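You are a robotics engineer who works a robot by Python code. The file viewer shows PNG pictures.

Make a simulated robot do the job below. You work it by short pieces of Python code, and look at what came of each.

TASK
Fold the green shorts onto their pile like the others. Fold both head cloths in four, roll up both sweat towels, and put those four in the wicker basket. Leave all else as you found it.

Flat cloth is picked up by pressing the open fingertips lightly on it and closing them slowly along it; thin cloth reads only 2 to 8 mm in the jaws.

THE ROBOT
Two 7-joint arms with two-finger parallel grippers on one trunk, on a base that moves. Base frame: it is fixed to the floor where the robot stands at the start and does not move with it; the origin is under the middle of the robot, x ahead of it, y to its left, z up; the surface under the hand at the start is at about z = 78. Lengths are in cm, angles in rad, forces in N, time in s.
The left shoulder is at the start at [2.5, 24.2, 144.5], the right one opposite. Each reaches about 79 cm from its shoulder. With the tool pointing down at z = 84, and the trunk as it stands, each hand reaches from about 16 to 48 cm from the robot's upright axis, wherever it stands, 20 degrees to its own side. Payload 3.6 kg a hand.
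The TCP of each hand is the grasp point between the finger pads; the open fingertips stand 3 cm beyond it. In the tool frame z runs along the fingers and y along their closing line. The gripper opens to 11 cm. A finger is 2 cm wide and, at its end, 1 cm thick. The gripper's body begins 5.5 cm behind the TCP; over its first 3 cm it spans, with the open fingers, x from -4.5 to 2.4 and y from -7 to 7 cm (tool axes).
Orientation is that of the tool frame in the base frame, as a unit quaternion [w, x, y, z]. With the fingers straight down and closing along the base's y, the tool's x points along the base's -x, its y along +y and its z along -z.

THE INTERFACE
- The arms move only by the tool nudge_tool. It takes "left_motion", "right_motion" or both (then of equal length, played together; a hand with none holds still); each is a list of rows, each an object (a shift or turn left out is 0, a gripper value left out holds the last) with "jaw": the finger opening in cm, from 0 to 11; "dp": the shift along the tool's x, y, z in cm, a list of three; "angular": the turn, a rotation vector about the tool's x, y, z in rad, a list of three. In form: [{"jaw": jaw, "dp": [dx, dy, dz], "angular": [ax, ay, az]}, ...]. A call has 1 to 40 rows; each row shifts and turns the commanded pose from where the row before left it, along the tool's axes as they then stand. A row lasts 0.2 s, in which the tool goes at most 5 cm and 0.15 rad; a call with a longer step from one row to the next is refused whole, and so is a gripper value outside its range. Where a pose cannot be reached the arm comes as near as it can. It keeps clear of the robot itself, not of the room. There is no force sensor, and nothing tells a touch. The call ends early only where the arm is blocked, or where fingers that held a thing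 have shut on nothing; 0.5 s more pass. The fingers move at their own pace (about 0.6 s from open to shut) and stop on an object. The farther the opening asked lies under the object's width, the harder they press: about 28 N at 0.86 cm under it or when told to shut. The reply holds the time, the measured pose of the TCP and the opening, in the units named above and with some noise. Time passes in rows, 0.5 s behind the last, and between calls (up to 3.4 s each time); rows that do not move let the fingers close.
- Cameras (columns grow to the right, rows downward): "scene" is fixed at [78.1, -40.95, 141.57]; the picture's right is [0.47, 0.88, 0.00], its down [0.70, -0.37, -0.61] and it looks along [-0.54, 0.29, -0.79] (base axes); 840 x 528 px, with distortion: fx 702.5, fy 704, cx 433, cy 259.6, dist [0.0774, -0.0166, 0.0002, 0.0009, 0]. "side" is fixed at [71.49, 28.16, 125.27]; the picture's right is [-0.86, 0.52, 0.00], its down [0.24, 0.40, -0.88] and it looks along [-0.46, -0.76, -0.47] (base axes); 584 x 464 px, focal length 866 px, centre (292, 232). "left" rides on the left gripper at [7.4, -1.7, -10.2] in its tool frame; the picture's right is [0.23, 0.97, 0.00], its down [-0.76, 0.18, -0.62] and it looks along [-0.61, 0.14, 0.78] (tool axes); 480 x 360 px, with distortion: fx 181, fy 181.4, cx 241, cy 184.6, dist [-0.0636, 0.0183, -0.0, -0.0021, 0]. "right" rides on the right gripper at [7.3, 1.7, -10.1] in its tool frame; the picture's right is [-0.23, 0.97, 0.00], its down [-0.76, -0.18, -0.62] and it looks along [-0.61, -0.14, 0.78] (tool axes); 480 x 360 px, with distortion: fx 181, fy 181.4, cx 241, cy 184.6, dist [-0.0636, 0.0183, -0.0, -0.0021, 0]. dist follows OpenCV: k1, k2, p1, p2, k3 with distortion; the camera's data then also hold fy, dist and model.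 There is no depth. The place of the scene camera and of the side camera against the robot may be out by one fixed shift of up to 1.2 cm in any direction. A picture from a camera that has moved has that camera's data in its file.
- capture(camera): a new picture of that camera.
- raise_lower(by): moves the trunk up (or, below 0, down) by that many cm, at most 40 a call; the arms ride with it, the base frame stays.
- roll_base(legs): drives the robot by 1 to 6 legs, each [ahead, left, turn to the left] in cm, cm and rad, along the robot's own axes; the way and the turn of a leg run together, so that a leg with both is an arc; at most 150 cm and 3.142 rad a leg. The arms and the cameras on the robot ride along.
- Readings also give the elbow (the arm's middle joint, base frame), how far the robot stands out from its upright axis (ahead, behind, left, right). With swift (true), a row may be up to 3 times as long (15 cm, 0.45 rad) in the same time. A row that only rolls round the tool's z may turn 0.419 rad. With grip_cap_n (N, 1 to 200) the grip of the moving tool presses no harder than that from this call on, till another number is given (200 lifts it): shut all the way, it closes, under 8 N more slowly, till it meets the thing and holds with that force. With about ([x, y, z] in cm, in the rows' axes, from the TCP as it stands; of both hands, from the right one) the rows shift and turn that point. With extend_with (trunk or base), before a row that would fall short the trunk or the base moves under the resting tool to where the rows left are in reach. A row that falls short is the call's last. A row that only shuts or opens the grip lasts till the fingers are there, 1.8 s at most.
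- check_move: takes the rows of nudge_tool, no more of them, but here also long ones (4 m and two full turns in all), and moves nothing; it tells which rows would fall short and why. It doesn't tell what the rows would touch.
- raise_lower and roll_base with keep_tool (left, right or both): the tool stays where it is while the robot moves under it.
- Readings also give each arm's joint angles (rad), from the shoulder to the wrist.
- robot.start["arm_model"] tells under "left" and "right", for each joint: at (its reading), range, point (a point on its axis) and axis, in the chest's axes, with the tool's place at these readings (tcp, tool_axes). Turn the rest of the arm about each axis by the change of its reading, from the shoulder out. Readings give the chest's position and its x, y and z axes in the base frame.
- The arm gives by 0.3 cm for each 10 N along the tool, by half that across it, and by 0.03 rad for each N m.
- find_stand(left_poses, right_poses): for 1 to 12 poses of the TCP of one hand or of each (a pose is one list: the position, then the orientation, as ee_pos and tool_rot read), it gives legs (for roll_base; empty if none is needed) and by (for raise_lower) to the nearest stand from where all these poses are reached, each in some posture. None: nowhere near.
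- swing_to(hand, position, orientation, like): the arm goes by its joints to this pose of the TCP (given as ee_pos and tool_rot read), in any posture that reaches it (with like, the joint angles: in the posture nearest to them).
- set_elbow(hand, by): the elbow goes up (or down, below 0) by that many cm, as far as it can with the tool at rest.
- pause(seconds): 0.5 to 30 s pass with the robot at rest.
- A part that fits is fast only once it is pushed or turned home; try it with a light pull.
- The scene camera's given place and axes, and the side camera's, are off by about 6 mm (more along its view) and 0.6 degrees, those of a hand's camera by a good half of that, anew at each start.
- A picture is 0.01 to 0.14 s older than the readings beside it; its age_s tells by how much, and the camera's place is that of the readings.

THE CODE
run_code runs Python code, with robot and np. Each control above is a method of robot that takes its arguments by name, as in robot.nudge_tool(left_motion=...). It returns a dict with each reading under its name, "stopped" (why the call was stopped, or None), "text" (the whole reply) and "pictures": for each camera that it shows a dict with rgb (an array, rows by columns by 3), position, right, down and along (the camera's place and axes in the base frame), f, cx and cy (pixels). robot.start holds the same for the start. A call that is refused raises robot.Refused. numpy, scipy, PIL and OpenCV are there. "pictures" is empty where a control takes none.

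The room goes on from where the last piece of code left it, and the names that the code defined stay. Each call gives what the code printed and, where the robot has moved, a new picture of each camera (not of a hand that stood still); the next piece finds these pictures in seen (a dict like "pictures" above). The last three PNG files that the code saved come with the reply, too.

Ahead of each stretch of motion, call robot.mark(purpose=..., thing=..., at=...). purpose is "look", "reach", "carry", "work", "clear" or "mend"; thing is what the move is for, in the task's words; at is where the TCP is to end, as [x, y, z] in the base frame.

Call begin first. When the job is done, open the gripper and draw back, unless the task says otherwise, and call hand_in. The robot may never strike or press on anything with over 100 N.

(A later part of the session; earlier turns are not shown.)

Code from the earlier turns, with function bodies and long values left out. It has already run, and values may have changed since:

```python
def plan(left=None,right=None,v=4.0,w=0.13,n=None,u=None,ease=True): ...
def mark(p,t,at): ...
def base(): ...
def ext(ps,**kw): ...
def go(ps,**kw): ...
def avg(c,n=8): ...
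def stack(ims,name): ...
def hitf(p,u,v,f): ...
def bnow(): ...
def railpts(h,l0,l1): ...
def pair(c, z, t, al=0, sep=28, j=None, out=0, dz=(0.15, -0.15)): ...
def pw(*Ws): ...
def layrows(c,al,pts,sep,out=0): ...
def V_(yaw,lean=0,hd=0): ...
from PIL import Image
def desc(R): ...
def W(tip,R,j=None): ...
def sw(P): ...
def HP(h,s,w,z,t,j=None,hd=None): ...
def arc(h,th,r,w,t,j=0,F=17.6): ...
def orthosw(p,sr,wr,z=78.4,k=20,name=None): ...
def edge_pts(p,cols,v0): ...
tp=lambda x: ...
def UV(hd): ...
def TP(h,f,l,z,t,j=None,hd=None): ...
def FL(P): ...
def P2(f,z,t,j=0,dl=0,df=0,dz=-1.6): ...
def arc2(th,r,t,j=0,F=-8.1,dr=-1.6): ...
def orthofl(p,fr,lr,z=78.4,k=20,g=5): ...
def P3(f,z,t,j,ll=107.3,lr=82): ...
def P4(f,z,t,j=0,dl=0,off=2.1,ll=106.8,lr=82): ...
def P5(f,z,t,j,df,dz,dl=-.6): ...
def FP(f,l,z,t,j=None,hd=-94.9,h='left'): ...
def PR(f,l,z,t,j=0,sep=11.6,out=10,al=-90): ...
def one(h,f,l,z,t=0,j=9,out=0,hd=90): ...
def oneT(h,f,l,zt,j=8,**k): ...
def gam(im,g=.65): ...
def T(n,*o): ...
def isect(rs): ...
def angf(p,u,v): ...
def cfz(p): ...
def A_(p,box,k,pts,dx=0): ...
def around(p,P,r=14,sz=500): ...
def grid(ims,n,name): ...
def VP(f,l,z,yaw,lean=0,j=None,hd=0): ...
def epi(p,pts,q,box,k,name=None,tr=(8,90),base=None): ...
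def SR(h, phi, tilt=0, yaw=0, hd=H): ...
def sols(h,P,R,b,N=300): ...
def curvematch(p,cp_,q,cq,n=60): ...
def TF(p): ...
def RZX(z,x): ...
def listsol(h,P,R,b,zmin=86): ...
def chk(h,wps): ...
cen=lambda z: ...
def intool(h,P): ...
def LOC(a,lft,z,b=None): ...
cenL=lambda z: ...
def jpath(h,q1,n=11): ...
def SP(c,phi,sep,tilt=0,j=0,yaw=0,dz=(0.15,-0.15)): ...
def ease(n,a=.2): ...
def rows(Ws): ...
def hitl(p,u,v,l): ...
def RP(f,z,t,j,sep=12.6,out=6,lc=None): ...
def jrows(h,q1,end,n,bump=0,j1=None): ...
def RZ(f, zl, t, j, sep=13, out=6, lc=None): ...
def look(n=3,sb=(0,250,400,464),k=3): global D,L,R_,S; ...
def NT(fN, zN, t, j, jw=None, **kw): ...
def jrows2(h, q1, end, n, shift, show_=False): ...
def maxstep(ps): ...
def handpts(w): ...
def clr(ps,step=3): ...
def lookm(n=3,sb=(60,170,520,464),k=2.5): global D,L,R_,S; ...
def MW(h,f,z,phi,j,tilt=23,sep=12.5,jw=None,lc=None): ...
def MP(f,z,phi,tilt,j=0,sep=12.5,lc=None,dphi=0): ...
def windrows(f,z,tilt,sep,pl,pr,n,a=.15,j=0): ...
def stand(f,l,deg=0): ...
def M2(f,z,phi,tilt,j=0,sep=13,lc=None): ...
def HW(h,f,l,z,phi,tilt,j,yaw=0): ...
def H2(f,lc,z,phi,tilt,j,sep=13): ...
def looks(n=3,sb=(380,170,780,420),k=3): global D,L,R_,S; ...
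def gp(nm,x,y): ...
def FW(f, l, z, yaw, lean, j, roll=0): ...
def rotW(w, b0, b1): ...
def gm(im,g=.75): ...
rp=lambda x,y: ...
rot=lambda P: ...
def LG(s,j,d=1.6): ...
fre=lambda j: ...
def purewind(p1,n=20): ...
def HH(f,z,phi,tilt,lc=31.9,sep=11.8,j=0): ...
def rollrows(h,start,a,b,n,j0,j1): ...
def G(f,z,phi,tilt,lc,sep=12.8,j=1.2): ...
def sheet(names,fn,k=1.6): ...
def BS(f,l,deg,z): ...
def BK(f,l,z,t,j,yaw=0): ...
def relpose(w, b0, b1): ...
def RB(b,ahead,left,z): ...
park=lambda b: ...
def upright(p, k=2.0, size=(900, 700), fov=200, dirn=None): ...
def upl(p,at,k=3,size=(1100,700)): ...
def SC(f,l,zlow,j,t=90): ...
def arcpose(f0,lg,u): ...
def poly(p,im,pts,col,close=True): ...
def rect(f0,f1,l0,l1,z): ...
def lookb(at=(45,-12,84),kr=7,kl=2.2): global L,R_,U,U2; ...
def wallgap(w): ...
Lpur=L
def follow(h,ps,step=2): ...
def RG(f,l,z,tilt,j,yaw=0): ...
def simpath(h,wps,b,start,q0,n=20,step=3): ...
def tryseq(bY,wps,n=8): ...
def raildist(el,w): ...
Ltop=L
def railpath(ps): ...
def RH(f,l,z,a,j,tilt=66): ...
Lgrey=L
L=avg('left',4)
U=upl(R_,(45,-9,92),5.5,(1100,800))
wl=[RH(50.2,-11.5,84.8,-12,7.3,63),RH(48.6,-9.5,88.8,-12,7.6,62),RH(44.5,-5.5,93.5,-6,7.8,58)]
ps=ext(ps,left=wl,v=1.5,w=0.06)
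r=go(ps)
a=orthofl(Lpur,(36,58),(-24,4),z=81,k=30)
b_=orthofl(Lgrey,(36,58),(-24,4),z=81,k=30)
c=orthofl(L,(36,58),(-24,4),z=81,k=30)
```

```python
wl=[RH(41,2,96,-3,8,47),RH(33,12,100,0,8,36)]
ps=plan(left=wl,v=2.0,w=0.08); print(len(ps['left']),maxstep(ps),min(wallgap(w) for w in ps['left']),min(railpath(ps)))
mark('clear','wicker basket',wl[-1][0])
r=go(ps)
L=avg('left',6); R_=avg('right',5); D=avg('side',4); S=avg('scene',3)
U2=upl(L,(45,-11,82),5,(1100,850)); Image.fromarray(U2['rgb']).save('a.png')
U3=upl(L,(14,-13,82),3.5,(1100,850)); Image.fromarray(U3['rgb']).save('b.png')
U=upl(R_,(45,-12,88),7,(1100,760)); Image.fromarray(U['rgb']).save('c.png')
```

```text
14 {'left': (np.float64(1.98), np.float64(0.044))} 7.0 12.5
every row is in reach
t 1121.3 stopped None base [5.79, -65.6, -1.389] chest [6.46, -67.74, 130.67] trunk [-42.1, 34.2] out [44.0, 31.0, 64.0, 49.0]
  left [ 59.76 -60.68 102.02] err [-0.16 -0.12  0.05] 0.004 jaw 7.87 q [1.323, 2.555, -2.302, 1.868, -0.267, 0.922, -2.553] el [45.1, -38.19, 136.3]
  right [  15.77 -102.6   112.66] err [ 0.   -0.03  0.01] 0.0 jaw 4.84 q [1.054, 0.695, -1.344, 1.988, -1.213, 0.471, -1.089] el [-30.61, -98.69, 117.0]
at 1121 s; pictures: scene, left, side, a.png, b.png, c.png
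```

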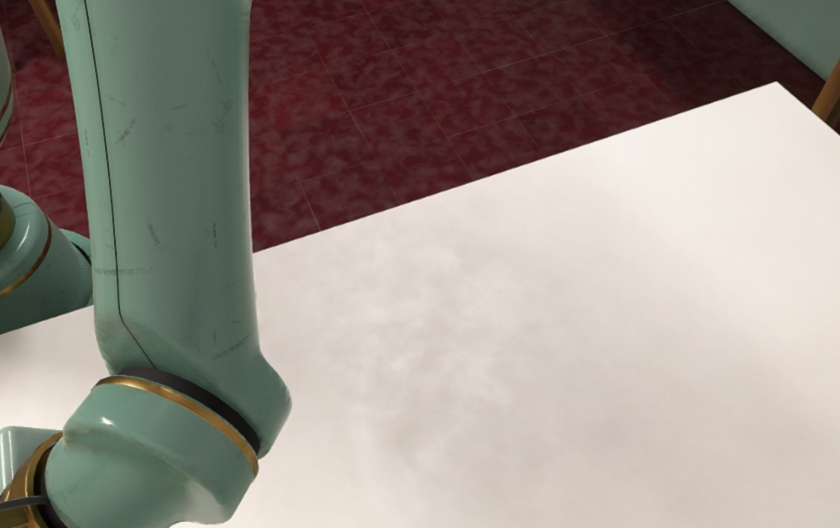

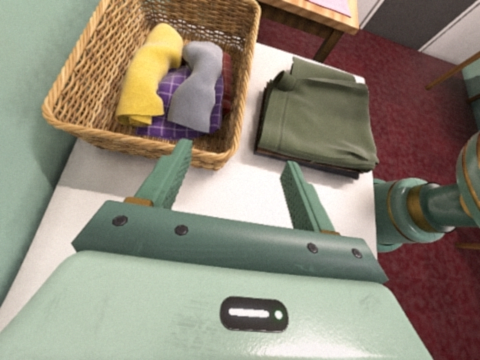

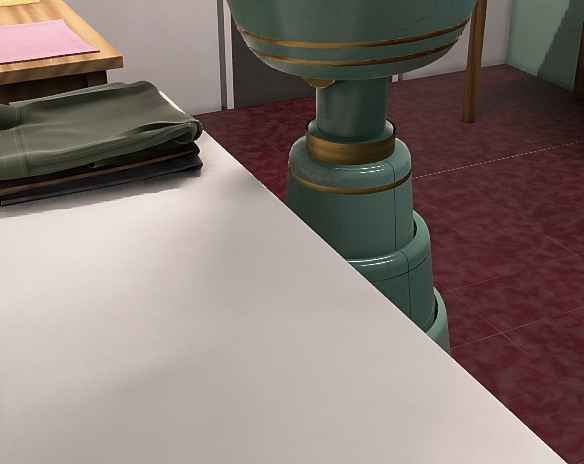

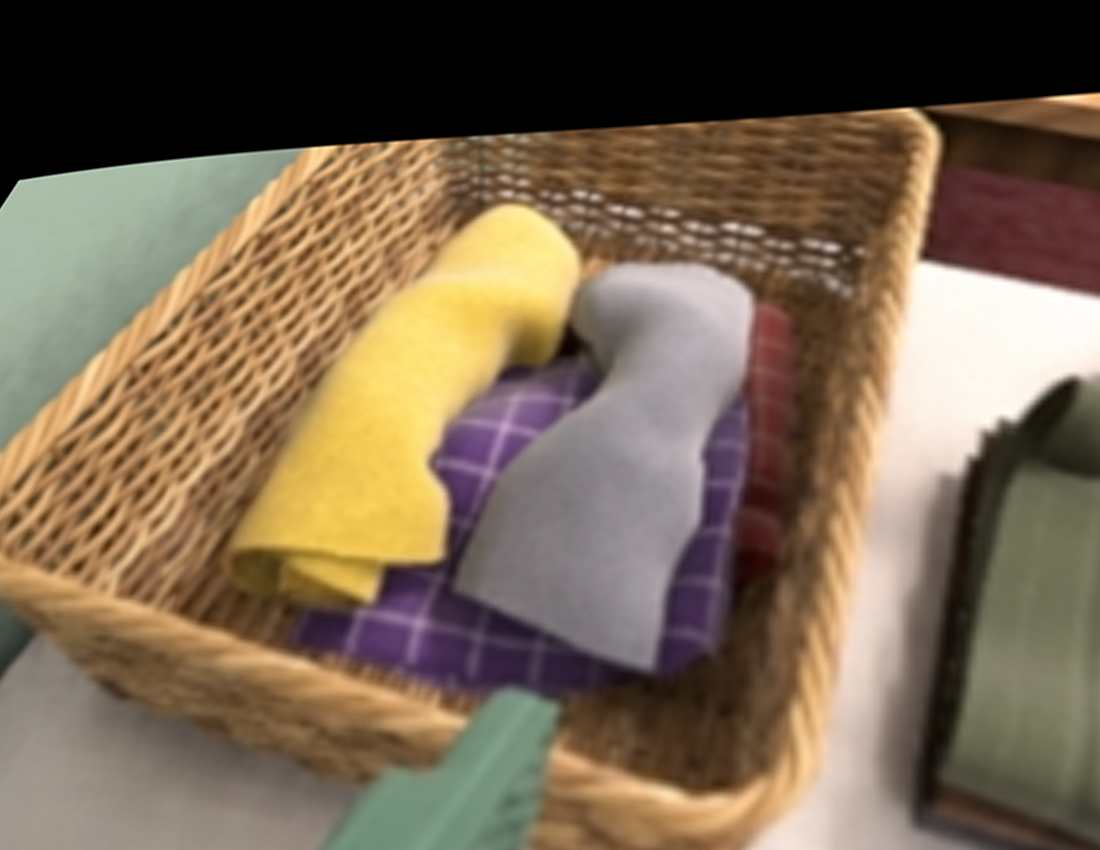

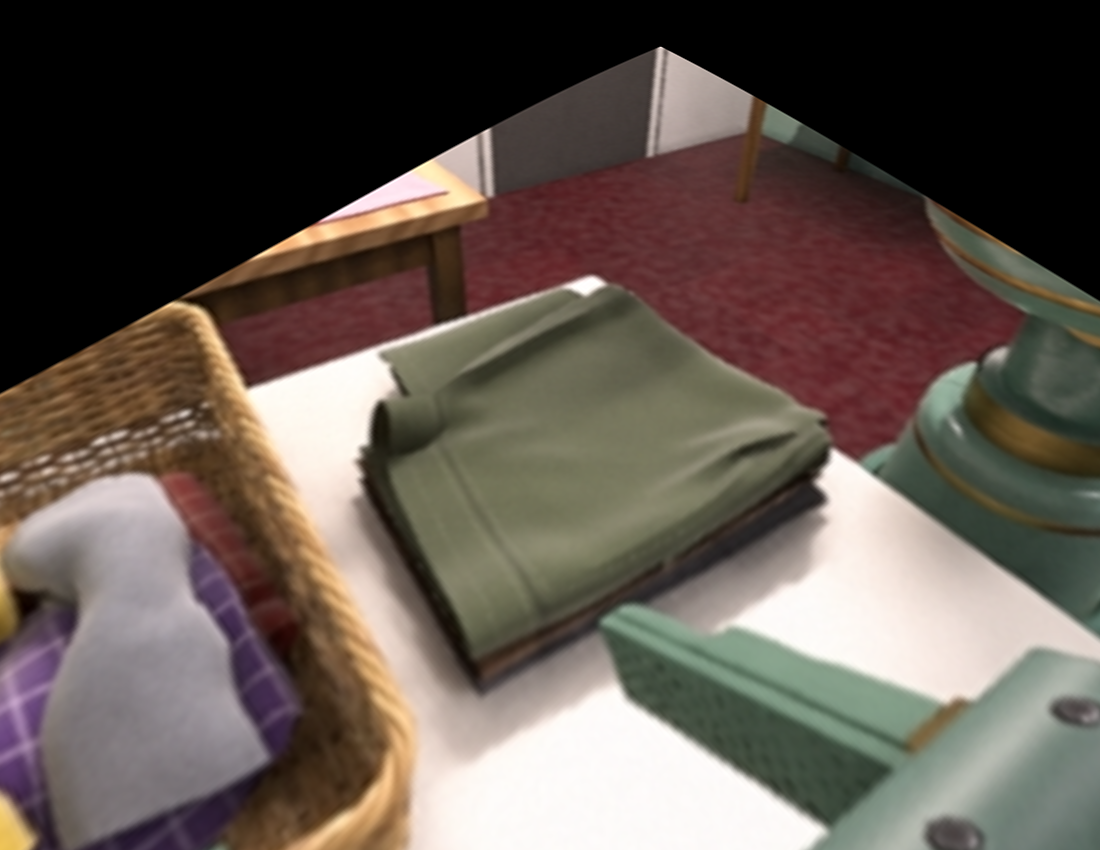

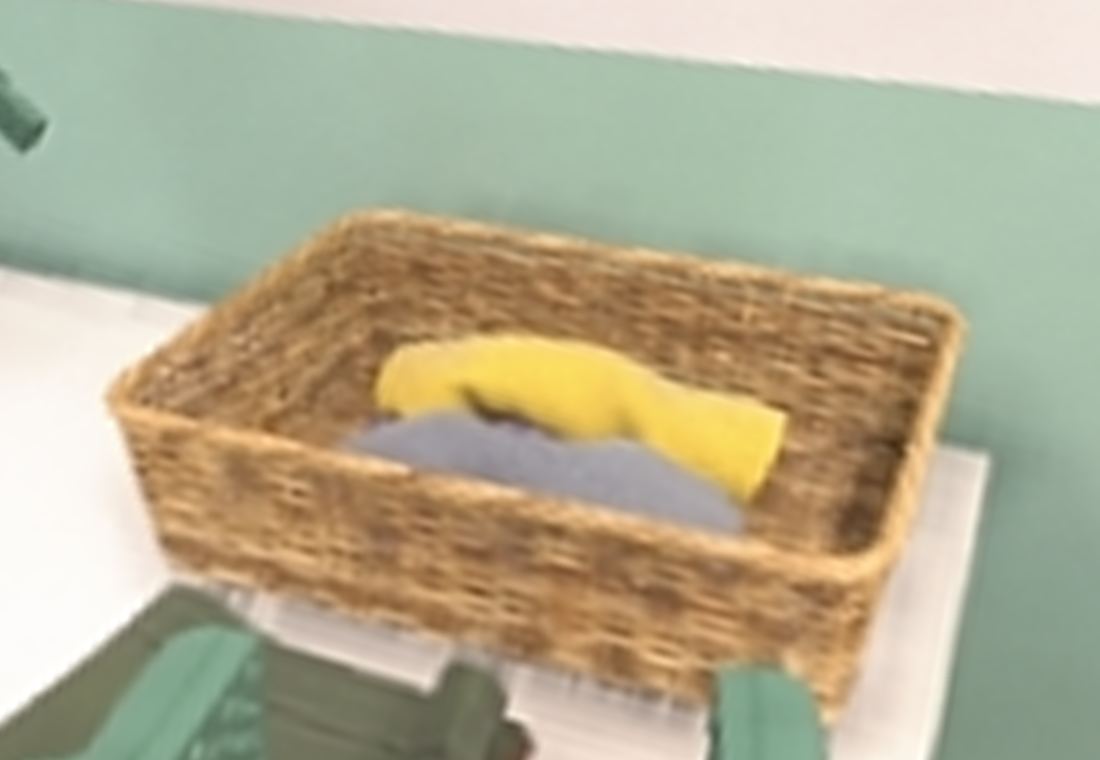

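```python
from PIL import Image
ims=[]
for c in ["scene","left","right"]:
    r=robot.capture(camera=c)
    p=r["pictures"][c]
    Image.fromarray(np.asarray(p["rgb"]).astype("uint8")).save(f"final_{c}.png")
print(r["text"][:1500])
```

```text
taken
at 1121 s; pictures: final_scene.png, final_left.png, final_right.png
```

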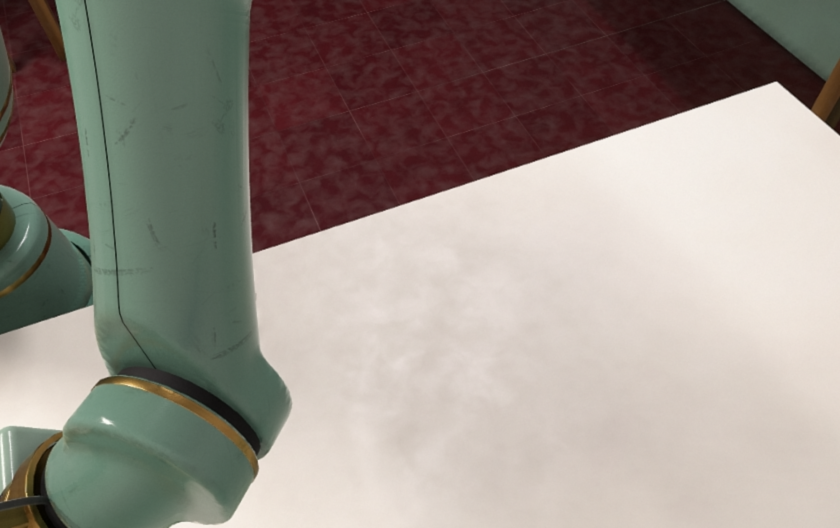

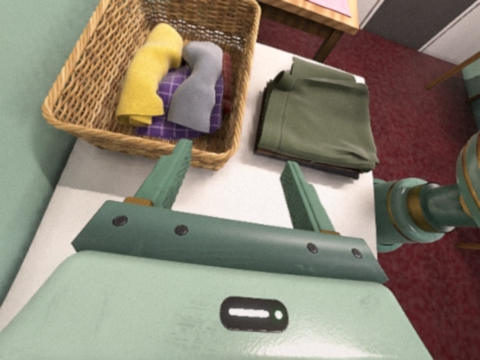

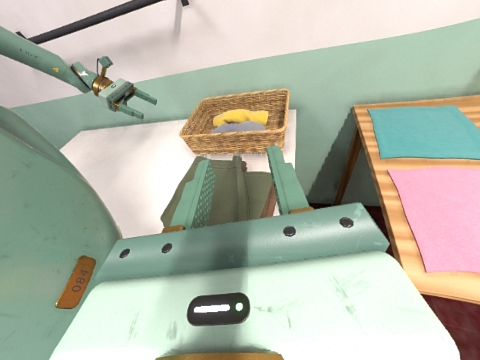

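Request:
hand_in()

```text
Handed in.
```

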